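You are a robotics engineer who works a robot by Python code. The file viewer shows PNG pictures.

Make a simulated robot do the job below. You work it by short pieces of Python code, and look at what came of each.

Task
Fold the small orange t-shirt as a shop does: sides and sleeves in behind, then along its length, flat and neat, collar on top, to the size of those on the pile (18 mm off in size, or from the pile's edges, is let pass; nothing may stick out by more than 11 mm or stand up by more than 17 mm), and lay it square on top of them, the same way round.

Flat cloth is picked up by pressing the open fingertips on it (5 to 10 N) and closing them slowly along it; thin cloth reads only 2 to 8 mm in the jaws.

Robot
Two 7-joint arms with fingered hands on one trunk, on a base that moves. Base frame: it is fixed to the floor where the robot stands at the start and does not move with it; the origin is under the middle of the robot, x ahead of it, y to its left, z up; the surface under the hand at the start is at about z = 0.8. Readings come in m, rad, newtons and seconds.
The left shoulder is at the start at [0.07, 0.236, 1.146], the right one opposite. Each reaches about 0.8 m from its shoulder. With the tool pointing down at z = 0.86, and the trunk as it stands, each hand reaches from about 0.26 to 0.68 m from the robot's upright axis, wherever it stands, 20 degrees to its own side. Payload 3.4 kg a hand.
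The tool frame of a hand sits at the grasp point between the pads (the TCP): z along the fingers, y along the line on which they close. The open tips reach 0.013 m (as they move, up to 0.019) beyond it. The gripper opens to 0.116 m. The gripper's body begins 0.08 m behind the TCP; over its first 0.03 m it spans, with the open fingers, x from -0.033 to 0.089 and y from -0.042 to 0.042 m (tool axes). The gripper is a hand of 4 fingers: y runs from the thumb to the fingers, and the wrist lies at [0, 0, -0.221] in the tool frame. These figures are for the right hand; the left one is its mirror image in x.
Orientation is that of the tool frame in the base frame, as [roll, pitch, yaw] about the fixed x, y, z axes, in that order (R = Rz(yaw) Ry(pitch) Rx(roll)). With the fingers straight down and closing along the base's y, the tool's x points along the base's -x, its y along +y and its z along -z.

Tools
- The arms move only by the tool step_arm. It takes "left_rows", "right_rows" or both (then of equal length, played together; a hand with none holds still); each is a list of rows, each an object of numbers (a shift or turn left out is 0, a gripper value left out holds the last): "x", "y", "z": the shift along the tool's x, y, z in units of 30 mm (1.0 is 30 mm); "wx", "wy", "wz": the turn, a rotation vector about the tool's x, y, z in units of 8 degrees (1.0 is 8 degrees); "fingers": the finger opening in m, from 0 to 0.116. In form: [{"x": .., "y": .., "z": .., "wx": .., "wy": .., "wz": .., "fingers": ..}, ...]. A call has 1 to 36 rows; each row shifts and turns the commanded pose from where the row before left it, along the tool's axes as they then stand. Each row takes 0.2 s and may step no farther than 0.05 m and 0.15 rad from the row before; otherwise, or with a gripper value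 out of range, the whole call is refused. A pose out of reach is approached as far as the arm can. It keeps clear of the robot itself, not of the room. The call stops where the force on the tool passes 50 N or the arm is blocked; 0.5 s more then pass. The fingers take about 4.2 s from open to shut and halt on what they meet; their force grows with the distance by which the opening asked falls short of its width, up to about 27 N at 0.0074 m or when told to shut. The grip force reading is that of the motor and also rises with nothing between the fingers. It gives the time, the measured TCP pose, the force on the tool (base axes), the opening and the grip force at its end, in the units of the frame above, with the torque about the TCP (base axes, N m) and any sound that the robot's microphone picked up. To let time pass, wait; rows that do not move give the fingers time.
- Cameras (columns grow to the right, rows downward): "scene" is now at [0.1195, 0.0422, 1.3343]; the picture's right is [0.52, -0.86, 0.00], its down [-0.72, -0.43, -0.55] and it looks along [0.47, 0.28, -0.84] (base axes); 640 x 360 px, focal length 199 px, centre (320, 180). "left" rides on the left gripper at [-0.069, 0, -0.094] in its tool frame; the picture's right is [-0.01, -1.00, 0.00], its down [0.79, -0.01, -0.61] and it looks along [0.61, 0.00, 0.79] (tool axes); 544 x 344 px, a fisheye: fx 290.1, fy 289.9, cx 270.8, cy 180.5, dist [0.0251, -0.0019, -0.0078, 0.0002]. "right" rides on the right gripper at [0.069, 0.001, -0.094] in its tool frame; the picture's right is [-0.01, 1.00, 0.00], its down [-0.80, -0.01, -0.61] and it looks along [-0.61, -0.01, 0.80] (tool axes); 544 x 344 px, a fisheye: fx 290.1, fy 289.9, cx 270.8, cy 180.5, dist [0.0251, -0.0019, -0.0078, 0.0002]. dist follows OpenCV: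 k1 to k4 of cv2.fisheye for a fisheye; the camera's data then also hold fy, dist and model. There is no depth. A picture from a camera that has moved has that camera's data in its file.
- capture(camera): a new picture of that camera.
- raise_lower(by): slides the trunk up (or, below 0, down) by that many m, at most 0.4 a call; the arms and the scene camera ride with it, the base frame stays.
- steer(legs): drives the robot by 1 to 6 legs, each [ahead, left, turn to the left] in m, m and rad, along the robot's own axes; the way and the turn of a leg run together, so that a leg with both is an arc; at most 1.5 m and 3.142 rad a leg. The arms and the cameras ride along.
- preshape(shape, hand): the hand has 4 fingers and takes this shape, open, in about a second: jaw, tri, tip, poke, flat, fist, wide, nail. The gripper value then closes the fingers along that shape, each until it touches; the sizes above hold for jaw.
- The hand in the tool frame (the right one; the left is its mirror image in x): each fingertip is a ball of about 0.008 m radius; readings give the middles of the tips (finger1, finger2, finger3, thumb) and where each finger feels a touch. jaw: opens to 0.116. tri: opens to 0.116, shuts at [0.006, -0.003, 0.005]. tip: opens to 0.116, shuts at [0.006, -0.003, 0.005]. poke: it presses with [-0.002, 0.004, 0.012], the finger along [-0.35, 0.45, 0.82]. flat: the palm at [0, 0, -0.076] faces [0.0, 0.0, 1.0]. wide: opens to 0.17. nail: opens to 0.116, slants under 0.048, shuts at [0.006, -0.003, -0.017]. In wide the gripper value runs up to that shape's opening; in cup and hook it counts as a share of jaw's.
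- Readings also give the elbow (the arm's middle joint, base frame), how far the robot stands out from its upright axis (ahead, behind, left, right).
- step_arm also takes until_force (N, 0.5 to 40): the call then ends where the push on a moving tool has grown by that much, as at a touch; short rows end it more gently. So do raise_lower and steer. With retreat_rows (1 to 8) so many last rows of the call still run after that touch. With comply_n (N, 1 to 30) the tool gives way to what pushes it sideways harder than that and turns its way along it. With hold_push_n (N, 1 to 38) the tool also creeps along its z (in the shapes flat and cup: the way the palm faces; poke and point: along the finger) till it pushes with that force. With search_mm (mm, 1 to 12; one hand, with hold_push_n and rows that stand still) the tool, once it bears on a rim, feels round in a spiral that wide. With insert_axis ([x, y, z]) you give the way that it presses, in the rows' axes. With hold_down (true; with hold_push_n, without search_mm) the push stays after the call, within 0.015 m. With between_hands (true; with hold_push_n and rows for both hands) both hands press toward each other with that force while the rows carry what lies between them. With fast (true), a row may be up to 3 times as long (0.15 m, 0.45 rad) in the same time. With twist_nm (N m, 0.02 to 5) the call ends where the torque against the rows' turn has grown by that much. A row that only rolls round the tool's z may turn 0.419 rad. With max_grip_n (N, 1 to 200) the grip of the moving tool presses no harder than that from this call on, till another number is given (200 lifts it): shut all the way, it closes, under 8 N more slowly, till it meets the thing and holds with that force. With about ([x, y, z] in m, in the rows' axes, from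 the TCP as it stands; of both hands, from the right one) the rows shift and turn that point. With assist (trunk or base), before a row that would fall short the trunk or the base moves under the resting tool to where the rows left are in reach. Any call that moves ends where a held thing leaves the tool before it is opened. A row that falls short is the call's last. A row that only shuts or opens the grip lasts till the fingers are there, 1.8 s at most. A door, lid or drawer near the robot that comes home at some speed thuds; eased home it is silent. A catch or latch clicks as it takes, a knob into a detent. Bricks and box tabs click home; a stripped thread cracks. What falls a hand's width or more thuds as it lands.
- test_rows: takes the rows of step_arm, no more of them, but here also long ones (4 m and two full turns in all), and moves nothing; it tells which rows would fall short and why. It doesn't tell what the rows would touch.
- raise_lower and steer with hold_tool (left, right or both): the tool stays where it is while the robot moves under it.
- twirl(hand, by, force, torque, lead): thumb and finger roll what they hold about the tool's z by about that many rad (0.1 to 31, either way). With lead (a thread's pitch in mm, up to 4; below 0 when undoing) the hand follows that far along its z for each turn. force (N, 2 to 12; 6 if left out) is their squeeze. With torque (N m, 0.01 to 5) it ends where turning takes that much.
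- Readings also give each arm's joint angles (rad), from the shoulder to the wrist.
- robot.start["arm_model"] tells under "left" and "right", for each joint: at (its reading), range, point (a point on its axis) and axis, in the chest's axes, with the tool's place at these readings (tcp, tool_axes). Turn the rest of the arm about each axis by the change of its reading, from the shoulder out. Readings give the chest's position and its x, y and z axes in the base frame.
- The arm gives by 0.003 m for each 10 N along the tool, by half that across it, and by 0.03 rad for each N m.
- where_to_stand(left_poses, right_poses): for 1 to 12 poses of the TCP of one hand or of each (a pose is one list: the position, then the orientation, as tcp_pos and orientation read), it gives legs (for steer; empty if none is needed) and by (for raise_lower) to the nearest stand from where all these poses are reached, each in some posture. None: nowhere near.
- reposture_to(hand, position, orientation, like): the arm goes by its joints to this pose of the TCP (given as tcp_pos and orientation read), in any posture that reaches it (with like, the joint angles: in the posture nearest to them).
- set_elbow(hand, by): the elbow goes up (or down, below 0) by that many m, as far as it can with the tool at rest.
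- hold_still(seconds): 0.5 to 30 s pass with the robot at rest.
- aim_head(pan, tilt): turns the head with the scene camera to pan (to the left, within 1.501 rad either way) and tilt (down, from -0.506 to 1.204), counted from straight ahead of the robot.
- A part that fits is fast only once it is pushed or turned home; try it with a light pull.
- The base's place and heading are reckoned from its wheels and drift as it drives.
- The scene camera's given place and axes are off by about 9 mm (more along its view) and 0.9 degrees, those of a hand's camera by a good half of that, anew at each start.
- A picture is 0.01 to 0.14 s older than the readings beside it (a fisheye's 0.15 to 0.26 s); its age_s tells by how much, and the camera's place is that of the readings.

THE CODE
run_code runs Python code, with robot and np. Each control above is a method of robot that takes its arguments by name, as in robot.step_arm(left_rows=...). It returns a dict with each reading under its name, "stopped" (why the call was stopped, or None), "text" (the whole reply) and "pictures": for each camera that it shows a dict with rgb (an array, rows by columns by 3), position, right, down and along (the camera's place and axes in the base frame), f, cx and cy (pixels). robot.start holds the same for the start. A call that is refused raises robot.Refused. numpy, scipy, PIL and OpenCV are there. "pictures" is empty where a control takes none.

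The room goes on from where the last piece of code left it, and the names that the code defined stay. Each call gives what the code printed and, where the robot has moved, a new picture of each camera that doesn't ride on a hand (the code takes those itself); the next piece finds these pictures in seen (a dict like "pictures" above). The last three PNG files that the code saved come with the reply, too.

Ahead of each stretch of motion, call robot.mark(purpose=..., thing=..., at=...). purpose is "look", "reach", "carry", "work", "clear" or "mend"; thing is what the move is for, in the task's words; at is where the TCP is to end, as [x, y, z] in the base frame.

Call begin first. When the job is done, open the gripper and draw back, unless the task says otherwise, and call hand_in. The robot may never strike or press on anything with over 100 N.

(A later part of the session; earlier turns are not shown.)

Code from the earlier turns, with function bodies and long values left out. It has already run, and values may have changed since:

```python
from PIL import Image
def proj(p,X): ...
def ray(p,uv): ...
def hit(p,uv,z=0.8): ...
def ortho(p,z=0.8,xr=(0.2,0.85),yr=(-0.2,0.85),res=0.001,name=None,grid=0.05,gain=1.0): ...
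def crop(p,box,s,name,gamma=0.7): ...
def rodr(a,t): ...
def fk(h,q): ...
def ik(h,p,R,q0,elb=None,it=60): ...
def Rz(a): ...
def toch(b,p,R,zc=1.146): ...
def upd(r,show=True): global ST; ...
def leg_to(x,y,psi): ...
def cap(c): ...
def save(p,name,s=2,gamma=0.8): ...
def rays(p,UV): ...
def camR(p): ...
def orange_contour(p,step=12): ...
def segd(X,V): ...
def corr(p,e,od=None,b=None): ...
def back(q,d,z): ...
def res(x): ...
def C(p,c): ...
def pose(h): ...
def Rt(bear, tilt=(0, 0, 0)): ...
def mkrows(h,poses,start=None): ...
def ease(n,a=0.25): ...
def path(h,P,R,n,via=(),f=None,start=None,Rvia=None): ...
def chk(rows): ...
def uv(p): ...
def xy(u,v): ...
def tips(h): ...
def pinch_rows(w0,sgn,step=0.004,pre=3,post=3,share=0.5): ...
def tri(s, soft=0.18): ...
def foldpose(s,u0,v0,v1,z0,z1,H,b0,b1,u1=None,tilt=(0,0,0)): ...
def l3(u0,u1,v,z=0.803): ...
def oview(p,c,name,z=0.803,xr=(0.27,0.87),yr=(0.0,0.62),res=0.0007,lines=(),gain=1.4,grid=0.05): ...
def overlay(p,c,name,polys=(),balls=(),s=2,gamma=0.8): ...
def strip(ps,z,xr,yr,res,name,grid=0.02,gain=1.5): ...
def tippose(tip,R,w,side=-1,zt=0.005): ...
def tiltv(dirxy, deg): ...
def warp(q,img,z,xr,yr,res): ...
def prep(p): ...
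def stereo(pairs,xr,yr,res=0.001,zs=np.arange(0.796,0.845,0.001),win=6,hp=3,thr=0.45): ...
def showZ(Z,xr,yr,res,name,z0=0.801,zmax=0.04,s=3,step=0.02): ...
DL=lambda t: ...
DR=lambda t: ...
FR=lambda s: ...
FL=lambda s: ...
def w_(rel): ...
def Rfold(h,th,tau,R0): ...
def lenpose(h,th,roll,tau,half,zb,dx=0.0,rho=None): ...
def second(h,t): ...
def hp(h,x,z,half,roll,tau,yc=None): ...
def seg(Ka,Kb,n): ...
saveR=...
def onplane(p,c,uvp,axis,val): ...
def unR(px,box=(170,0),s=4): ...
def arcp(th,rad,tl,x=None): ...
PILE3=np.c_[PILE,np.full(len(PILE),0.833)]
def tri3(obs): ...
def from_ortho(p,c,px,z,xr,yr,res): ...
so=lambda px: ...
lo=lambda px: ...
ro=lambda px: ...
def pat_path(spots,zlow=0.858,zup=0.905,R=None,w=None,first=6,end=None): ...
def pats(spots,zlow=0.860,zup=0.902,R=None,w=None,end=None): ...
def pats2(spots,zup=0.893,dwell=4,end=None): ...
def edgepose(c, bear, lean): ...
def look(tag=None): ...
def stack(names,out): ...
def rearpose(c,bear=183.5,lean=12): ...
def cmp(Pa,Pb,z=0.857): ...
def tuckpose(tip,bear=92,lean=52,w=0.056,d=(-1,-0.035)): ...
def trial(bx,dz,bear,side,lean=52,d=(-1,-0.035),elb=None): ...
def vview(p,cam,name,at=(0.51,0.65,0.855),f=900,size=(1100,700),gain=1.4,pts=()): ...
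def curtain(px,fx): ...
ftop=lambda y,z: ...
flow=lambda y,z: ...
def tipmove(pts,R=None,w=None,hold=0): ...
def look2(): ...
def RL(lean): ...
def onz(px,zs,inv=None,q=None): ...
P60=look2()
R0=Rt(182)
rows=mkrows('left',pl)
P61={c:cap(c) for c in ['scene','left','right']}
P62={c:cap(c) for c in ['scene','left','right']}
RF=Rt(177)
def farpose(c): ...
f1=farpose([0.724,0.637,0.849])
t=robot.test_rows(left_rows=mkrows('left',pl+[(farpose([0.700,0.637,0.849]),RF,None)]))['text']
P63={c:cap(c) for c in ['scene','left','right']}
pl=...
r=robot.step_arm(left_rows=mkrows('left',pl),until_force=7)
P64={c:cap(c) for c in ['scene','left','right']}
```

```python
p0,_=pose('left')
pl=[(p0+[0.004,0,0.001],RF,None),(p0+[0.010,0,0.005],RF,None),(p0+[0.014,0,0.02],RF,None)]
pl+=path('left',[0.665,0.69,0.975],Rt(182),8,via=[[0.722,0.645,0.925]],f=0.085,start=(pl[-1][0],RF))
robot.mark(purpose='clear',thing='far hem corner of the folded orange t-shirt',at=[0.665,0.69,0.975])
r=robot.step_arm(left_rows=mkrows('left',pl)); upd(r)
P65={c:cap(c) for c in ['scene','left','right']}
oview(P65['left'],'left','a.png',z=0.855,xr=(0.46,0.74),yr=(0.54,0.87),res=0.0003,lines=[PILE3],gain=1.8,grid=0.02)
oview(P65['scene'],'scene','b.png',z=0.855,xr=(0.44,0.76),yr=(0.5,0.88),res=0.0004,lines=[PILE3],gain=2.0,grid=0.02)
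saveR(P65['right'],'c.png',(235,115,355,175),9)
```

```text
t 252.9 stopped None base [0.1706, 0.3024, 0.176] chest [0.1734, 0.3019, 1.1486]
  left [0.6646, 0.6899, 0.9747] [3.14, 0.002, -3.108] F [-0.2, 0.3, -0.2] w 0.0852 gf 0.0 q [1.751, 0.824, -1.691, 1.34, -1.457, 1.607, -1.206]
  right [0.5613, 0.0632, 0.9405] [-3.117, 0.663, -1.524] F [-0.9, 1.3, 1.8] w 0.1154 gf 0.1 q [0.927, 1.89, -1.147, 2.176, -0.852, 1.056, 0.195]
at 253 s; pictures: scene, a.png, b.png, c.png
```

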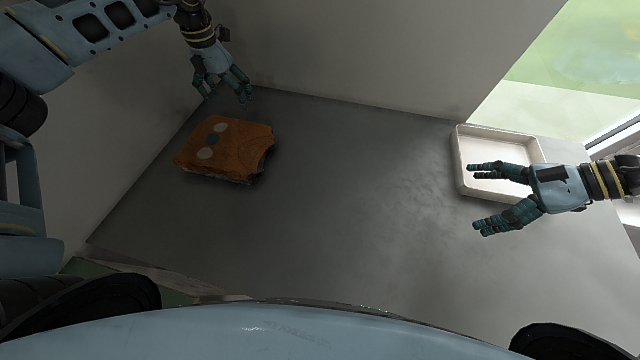

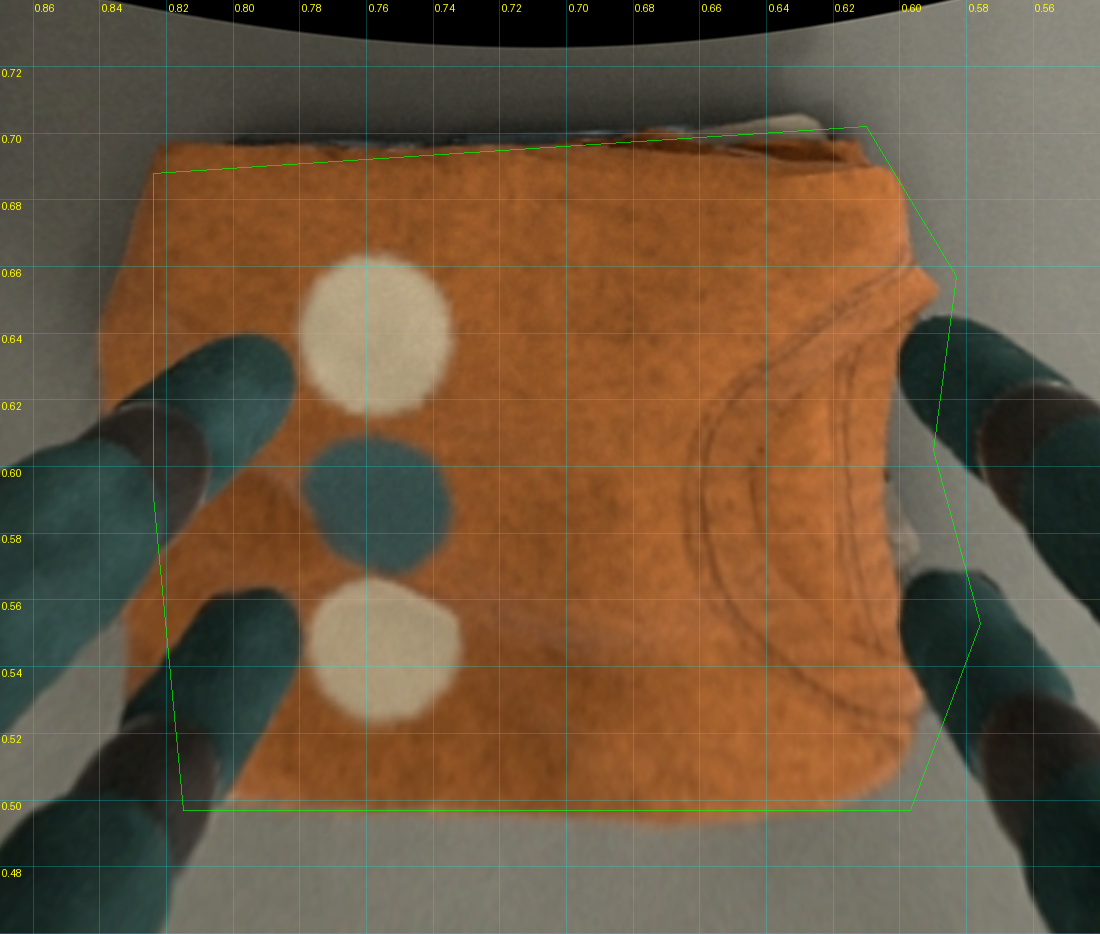

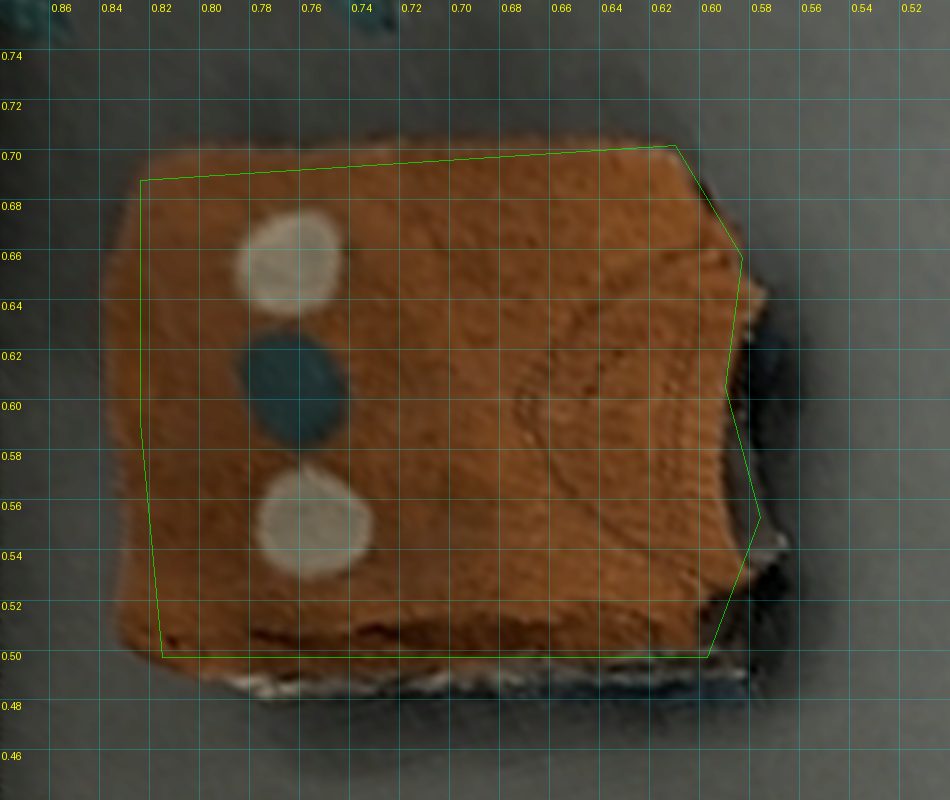

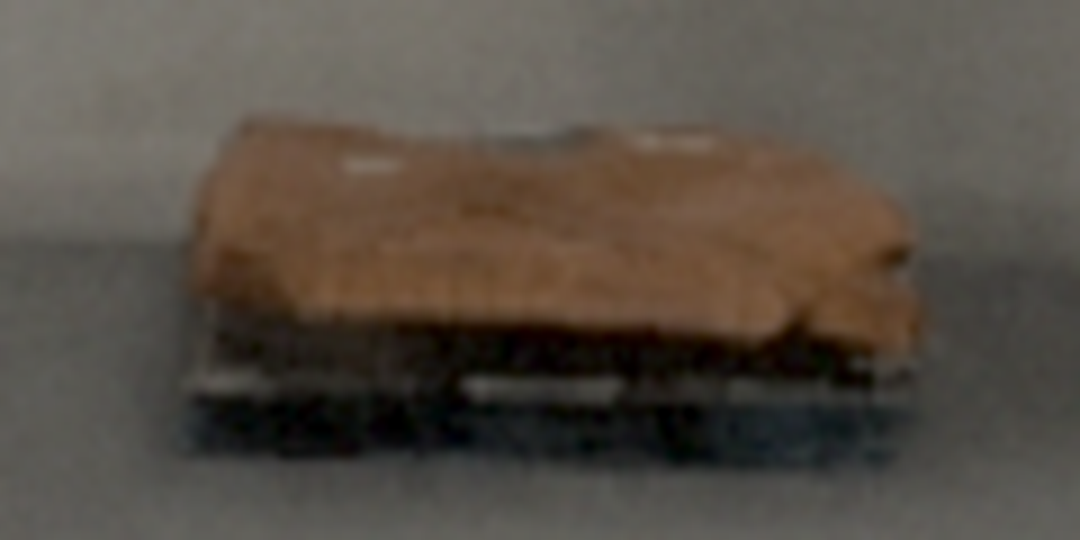

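```python
Z,S=stereo([(P65['left'],'left'),(P62['left'],'left'),(P64['left'],'left')],(0.48,0.72),(0.57,0.85),zs=np.arange(0.835,0.89,0.001),win=6,thr=0.3)
showZ(Z,(0.48,0.72),(0.57,0.85),0.001,'a.png',z0=0.833,zmax=0.05,s=4,step=0.02)
i60=vview(P60['left'],'left','t1.png',at=(0.505,0.80,0.84),f=2200,size=(1000,500),gain=2.2)
i64=vview(P64['left'],'left','t2.png',at=(0.69,0.80,0.84),f=1800,size=(1000,500),gain=2.6)
stack(['t1.png','t2.png'],'b.png')
Z2,S2=stereo([(P65['left'],'left'),(P65['scene'],'scene')],(0.48,0.72),(0.57,0.85),zs=np.arange(0.835,0.89,0.001),win=9,hp=5,thr=0.3)
showZ(Z2,(0.48,0.72),(0.57,0.85),0.001,'c.png',z0=0.833,zmax=0.05,s=4,step=0.02)
```

```text
at 253 s; pictures: t2.png, b.png, c.png
```

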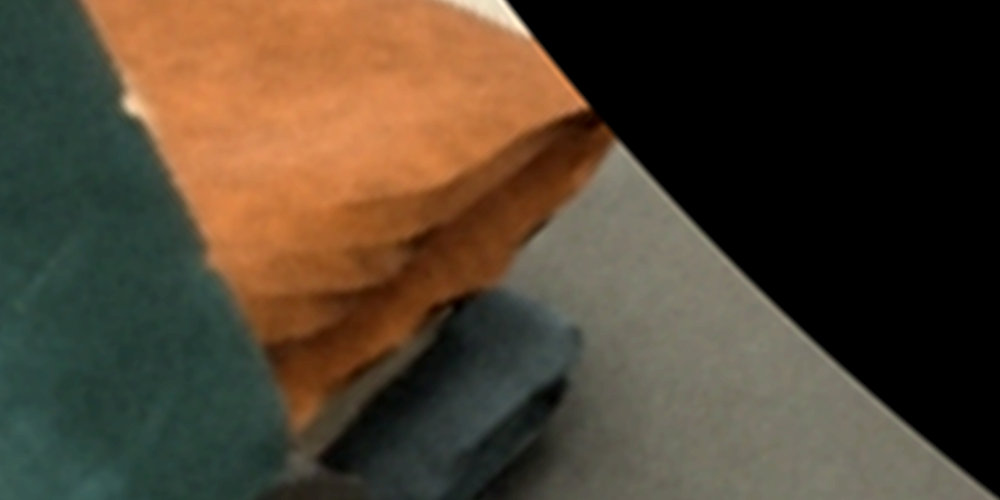

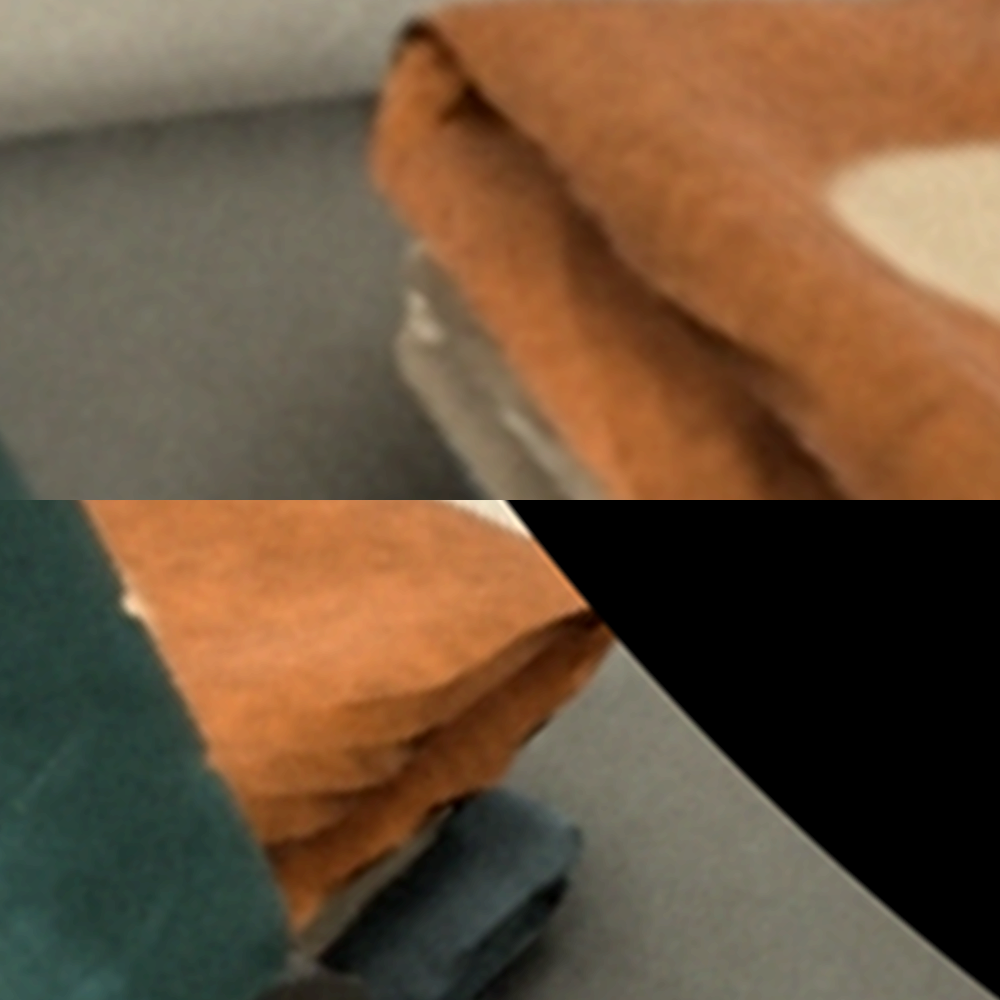

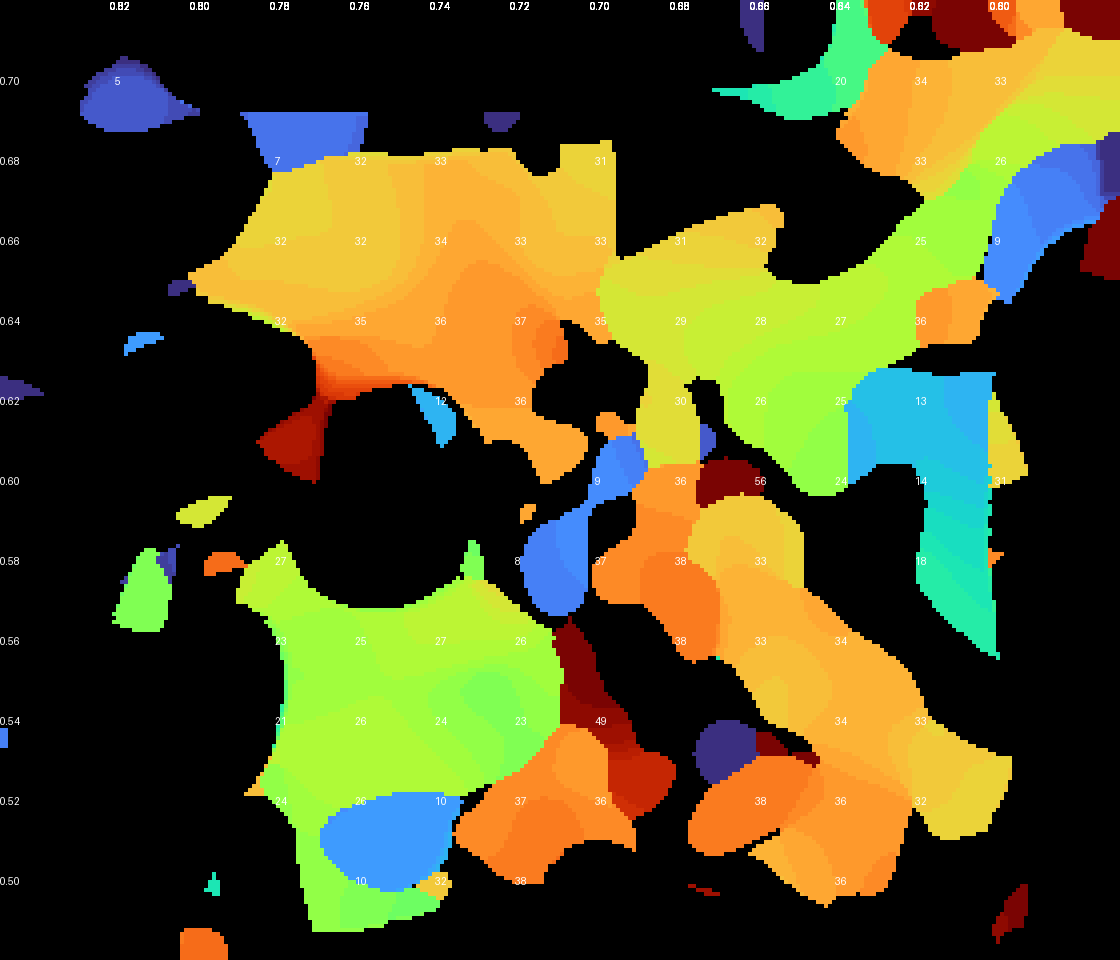

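```python
Image.open('a.png').save('d.png')
q=C(P60['left'],'left')
print('beige fold corner',onz((400,345),(0.822,0.826,0.83),i60,q), onz((412,245),(0.832,0.836,0.84),i60,q))
print('orange near fold corner',onz((372,150),(0.845,0.85,0.855),i60,q), onz((415,22),(0.86,0.865,0.87),i60,q))
q=C(P64['left'],'left')
print('blue far fold corner',onz((580,340),(0.812,0.816,0.82),i64,q))
print('orange far fold',onz((605,125),(0.85,0.855,0.86),i64,q))
print('PILE3',np.array(PILE3).round(3))
# pile features for drift: blue far corners in the top views
kw=dict(xr=(0.66,0.74),yr=(0.57,0.86),res=0.00025,lines=[PILE3],gain=3.0,grid=0.01)
oview(P62['left'],'left','t1.png',z=0.816,**kw); oview(P63['left'],'left','t2.png',z=0.816,**kw); oview(P64['left'],'left','t3.png',z=0.816,**kw)
stack(['t1.png','t2.png','t3.png'],'e.png'); Image.open('d.png').save('f.png')
```

```text
beige fold corner [[0.495, 0.812, 0.822], [0.493, 0.805, 0.826], [0.492, 0.798, 0.83]] [[0.5, 0.821, 0.832], [0.497, 0.813, 0.836], [0.495, 0.805, 0.84]]
orange near fold corner [[0.495, 0.824, 0.845], [0.492, 0.812, 0.85], [0.489, 0.801, 0.855]] [[0.503, 0.828, 0.86], [0.499, 0.815, 0.865], [0.495, 0.802, 0.87]]
blue far fold corner [[0.689, 0.826, 0.812], [0.692, 0.82, 0.816], [0.694, 0.815, 0.82]]
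orange far fold [[0.695, 0.82, 0.85], [0.699, 0.811, 0.855], [0.704, 0.801, 0.86]]
PILE3 [[0.497 0.815 0.833]
 [0.591 0.824 0.833]
 [0.688 0.824 0.833]
 [0.702 0.61  0.833]
 [0.657 0.583 0.833]
 [0.605 0.59  0.833]
 [0.553 0.576 0.833]
 [0.497 0.597 0.833]
 [0.497 0.815 0.833]]
at 253 s; pictures: t3.png, e.png, f.png
```

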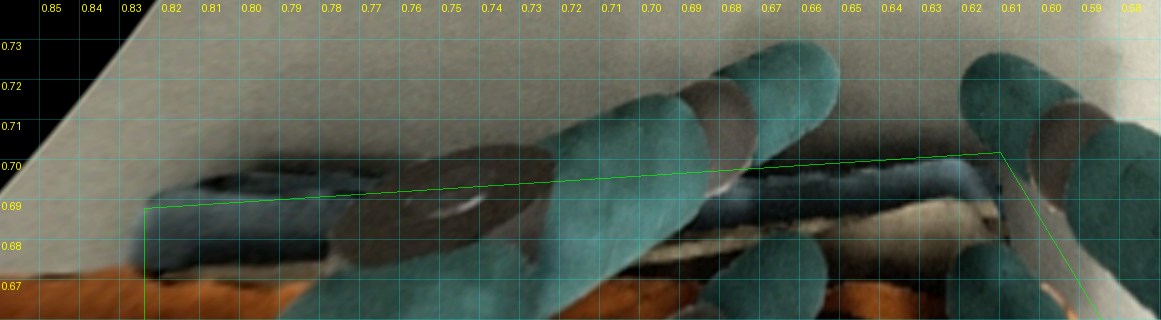

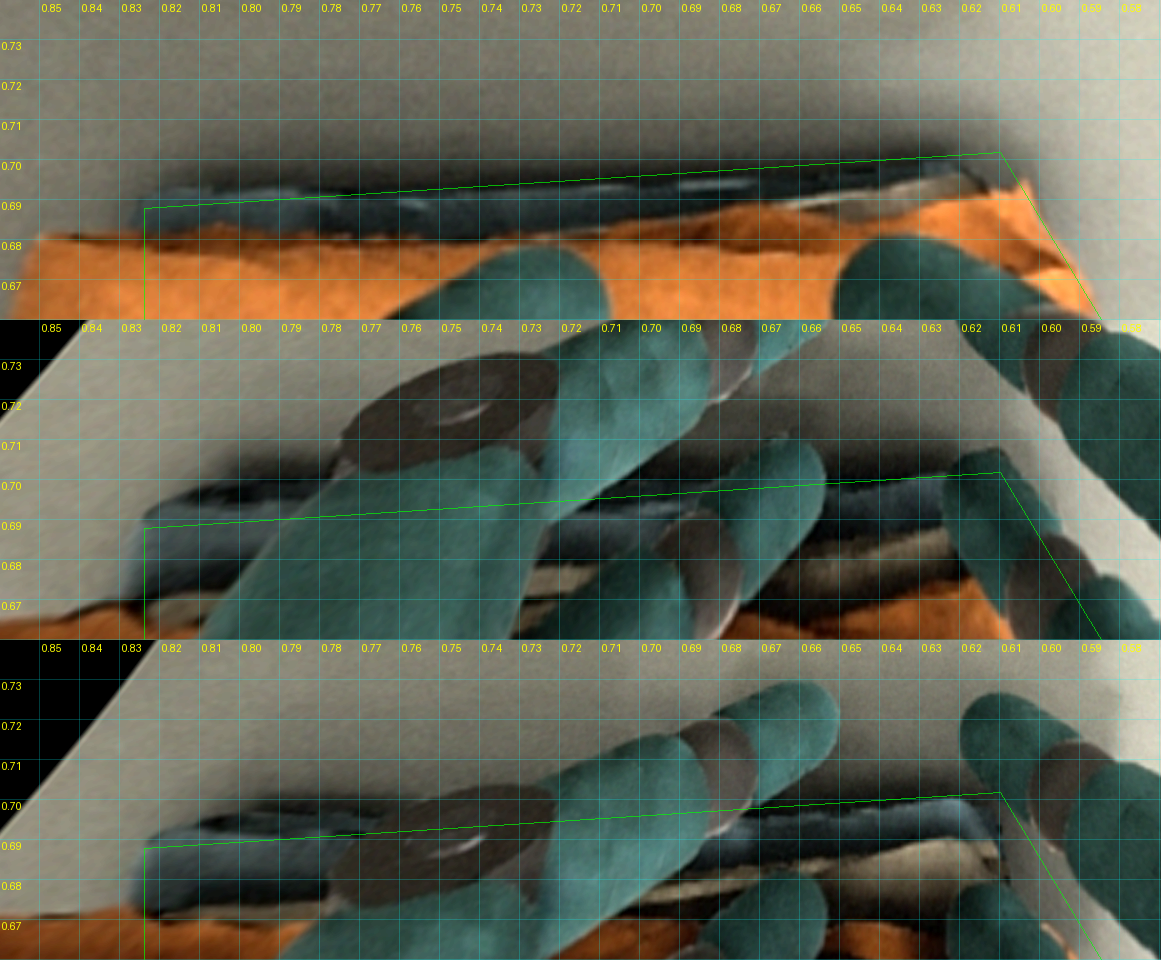

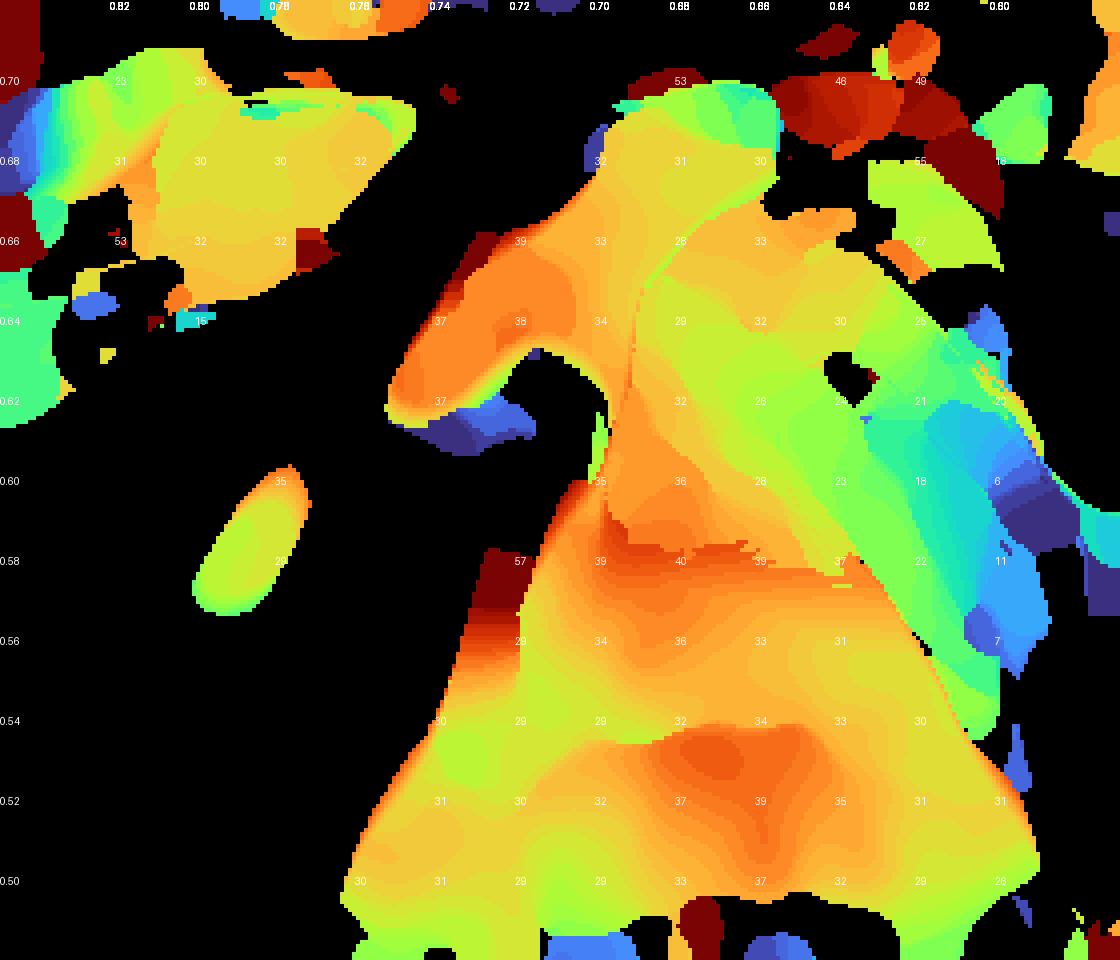

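```python
RA=Rt(182,tiltv((0,1),16)); WA=0.1
def apose(c): return tippose(c,RA,WA,side=+1)
a1=apose([0.598,0.857,0.851])
pl=path('left',a1,RA,10,via=[a1+[0.012,-0.008,0.05]],f=WA)
t=robot.test_rows(left_rows=mkrows('left',pl+[(apose([0.598,0.836,0.851]),RA,None)]))['text']; print(t); assert t.startswith('every')
print('wrist',(a1-0.221*RA[:,2]).round(3),chk(mkrows('left',pl)))
print(np.array([P+Q@np.array([0,0.058,0.005]) for P,Q,_ in pl]).round(3))
q=np.array([1.751,0.824,-1.691,1.34,-1.457,1.607,-1.206]); b=[0.1706,0.3024,0.176]
for P,Q,_ in pl: q,e=ik('left',*toch(b,P,Q,1.1486),q)
print(q.round(2),e); print(np.array([Rz(b[2])@x+[b[0],b[1],1.1486] for x in fk('left',q)[2]]).round(3))
```

```text
every row is in reach
left fingertips at the last pose, as now bent (base frame): [[0.617, 0.829, 0.853], [0.579, 0.828, 0.854], [0.582, 0.732, 0.881], [0.62, 0.732, 0.881]]
wrist [0.6   0.864 1.084] (np.float64(0.02630898622123699), np.float64(0.03611862197385834))
[[0.66  0.754 0.968]
 [0.653 0.769 0.963]
 [0.642 0.792 0.955]
 [0.632 0.813 0.946]
 [0.623 0.831 0.934]
 [0.615 0.844 0.918]
 [0.608 0.853 0.898]
 [0.602 0.856 0.874]
 [0.599 0.857 0.858]
 [0.598 0.857 0.851]]
[ 1.5   1.08 -1.69  1.13 -1.24  1.44 -1.71] 9.05697889850574e-05
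[[0.208 0.479 1.149]
 [0.196 0.545 1.149]
 [0.221 0.623 1.147]
 [0.307 0.796 1.136]
 [0.398 0.837 1.12 ]
 [0.6   0.864 1.085]
 [0.6   0.849 1.032]]
at 253 s; pictures: scene
```

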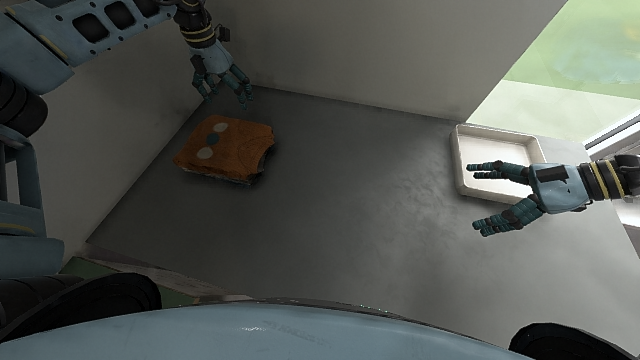

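```python
RA=Rt(182,tiltv((0,1),14)); WA=0.116
a1=apose([0.598,0.856,0.851])
pl=path('left',a1,RA,10,via=[a1+[0.012,-0.008,0.05]],f=WA)
print('wrist',(a1-0.221*RA[:,2]).round(3))
robot.mark(purpose='reach',thing='folded end of the orange t-shirt',at=a1.round(3).tolist())
r=robot.step_arm(left_rows=mkrows('left',pl)); upd(r); print(r['stopped'],tips('left'))
P66={c:cap(c) for c in ['scene','left','right']}
oview(P66['left'],'left','a.png',z=0.855,xr=(0.46,0.70),yr=(0.58,0.90),res=0.0003,lines=[PILE3],gain=1.8,grid=0.02)
vview(P66['left'],'left','b.png',at=(0.58,0.80,0.85),f=600,size=(1100,760),gain=2.0)
```

```text
wrist [0.6   0.847 1.086]
t 256.1 stopped None base [0.1706, 0.3025, 0.176] chest [0.173, 0.3024, 1.1495]
  left [0.5996, 0.7928, 0.8717] [-2.894, -0.016, -3.107] F [-0.4, 1.3, 1.4] w 0.1154 gf 0.2 q [1.515, 1.103, -1.691, 1.227, -1.288, 1.426, -1.632]
  right [0.561, 0.0636, 0.9407] [-3.117, 0.663, -1.524] F [-1.0, 1.0, 1.7] w 0.1154 gf 0.1 q [0.925, 1.888, -1.148, 2.175, -0.853, 1.054, 0.195]
None [[0.616  0.8565 0.85  ]
 [0.5776 0.8547 0.851 ]
 [0.5825 0.7269 0.8835]
 [0.6207 0.7283 0.8835]]
at 256 s; pictures: scene, a.png, b.png
```

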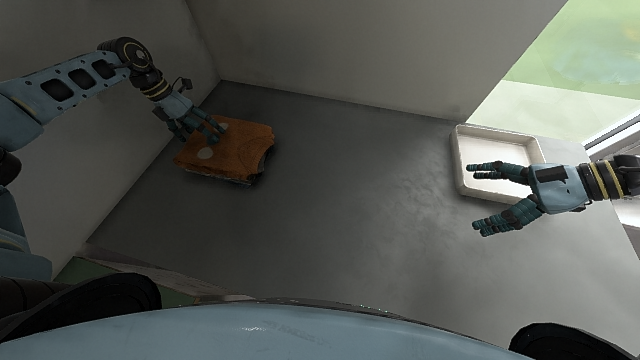

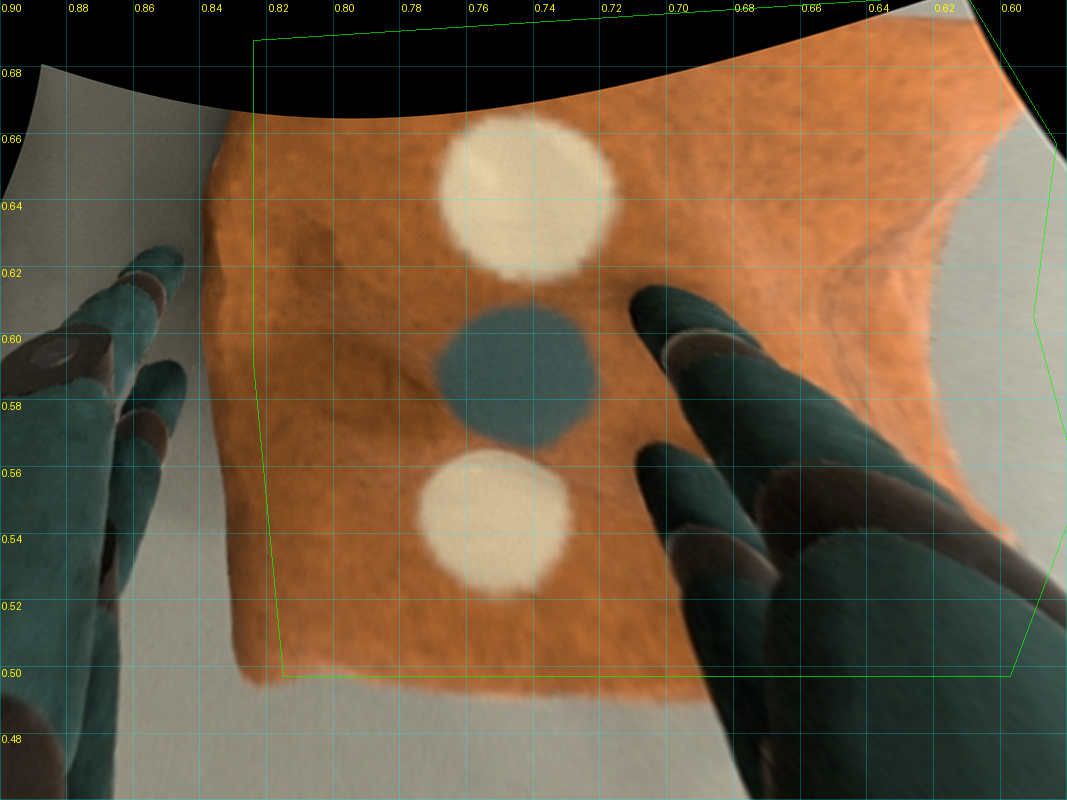

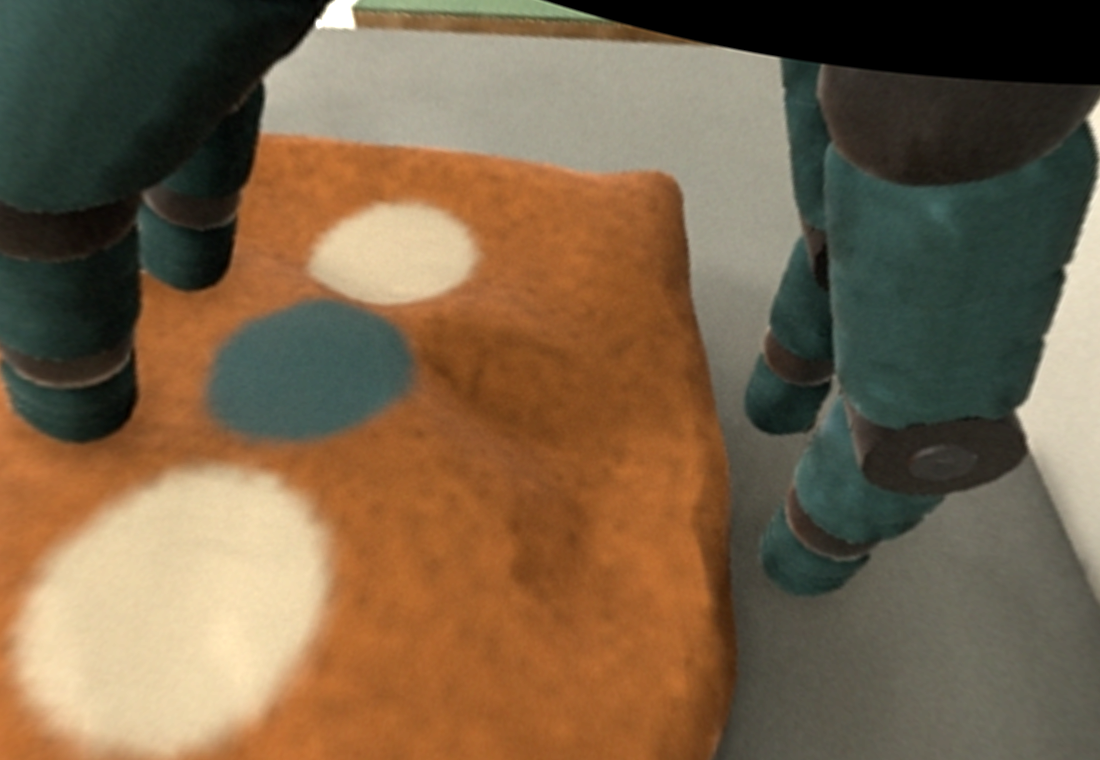

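```python
pl=[(apose([0.600,y,0.8525]),RA,None) for y in (0.852,0.848,0.844,0.841,0.838,0.836,0.836,0.839,0.844,0.849)]
robot.mark(purpose='work',thing='folded end of the orange t-shirt',at=apose([0.6,0.836,0.8525]).round(3).tolist())
r=robot.step_arm(left_rows=mkrows('left',pl)); upd(r); print(r['stopped'],tips('left'))
P67={c:cap(c) for c in ['scene','left','right']}
oview(P67['left'],'left','a.png',z=0.855,xr=(0.46,0.70),yr=(0.58,0.90),res=0.0003,lines=[PILE3],gain=1.8,grid=0.02)
oview(P67['scene'],'scene','b.png',z=0.855,xr=(0.44,0.76),yr=(0.5,0.88),res=0.0004,lines=[PILE3],gain=2.0,grid=0.02)
saveR(P67['right'],'c.png',(235,115,355,175),9)
```

```text
t 258.4 stopped None base [0.1706, 0.3025, 0.176] chest [0.173, 0.3025, 1.1495]
  left [0.6029, 0.7858, 0.8738] [-2.895, -0.009, -3.108] F [-0.5, 1.0, 0.9] w 0.1154 gf 0.1 q [1.513, 1.101, -1.681, 1.25, -1.295, 1.421, -1.609]
  right [0.561, 0.0636, 0.9407] [-3.115, 0.663, -1.524] F [-0.8, 1.2, 1.8] w 0.1154 gf 0.1 q [0.925, 1.888, -1.148, 2.175, -0.853, 1.054, 0.195]
None [[0.6195 0.8495 0.8523]
 [0.5811 0.8478 0.853 ]
 [0.5856 0.7199 0.8854]
 [0.6239 0.7212 0.8856]]
at 258 s; pictures: scene, a.png, b.png, c.png
```

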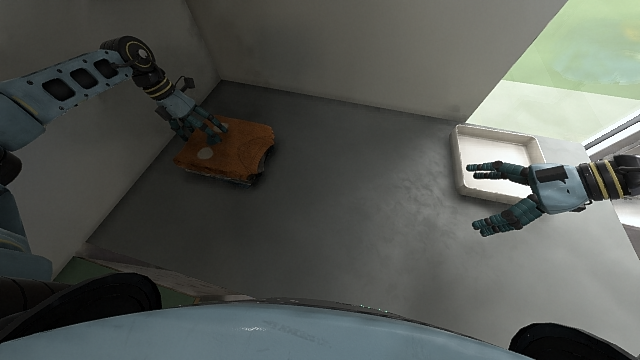

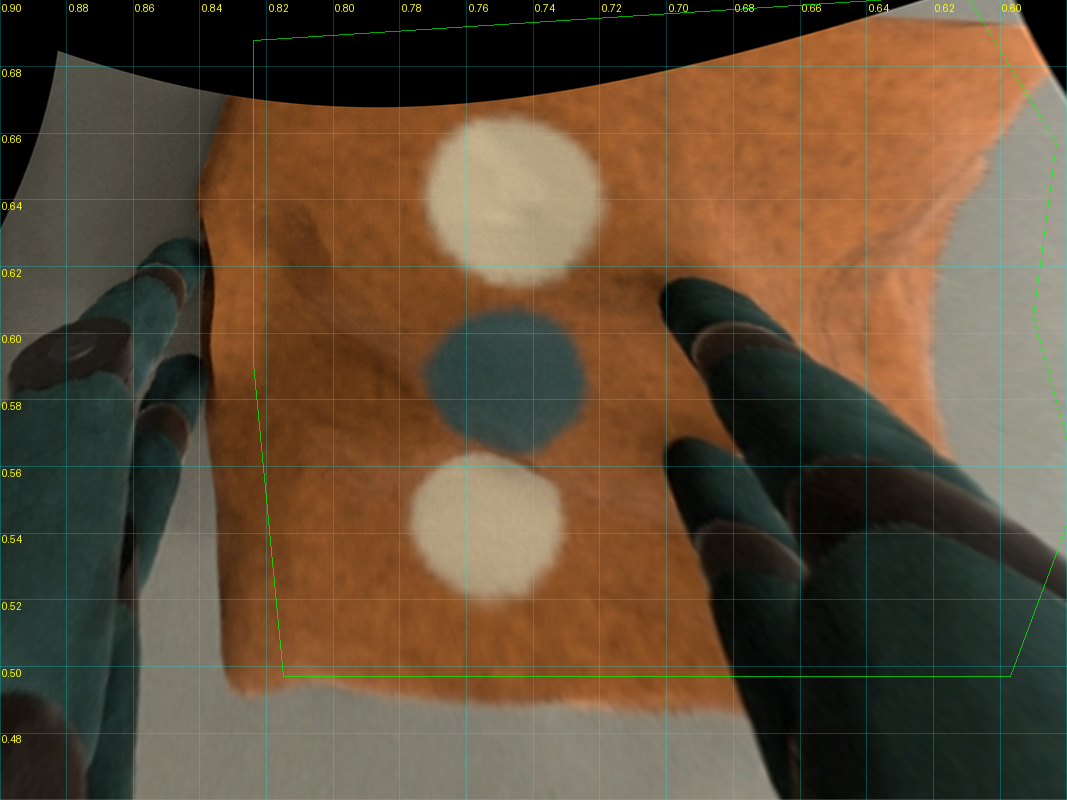

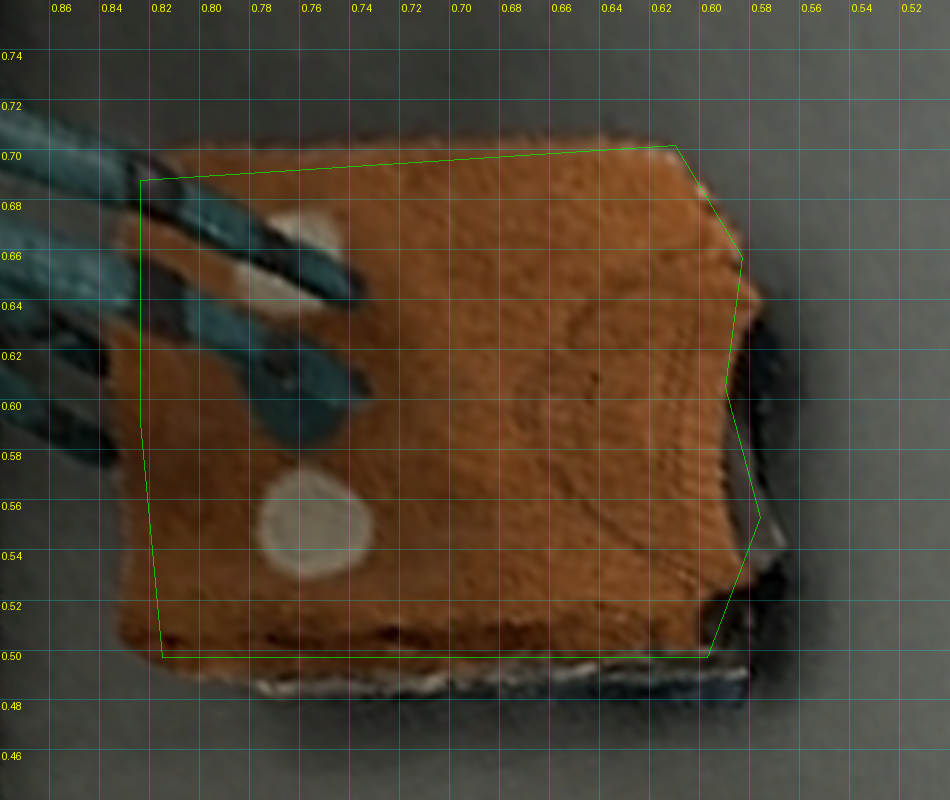

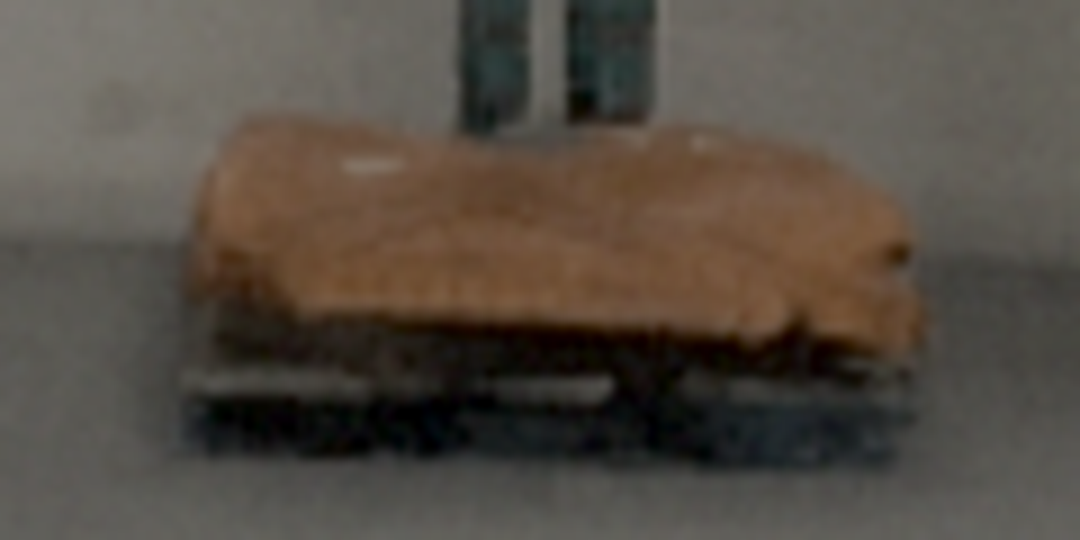

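```python
P68={c:cap(c) for c in ['scene','left','right']}
print(P68['left']['position'],P67['left']['position'],P68['left']['age_s'])
kw=dict(xr=(0.47,0.68),yr=(0.71,0.87),res=0.0003,lines=[PILE3],gain=1.8,grid=0.01)
oview(P66['left'],'left','t1.png',z=0.857,**kw); oview(P68['left'],'left','t2.png',z=0.857,**kw)
A=Image.open('t1.png');B=Image.open('t2.png');O=Image.new('RGB',(A.width*2,A.height));O.paste(A,(0,0));O.paste(B,(A.width,0))
Z,S=stereo([(P65['left'],'left'),(P66['left'],'left')],(0.48,0.72),(0.57,0.85),zs=np.arange(0.835,0.89,0.001),win=6,thr=0.3)
showZ(Z,(0.48,0.72),(0.57,0.85),0.001,'b.png',z0=0.833,zmax=0.05,s=4,step=0.02)
O.save('a.png'); vview(P68['left'],'left','c.png',at=(0.58,0.80,0.85),f=600,size=(1100,760),gain=2.0)
```

```text
[0.6721 0.8111 0.9652] [0.6721 0.8111 0.9652] 0.216
at 258 s; pictures: b.png, a.png, c.png
```

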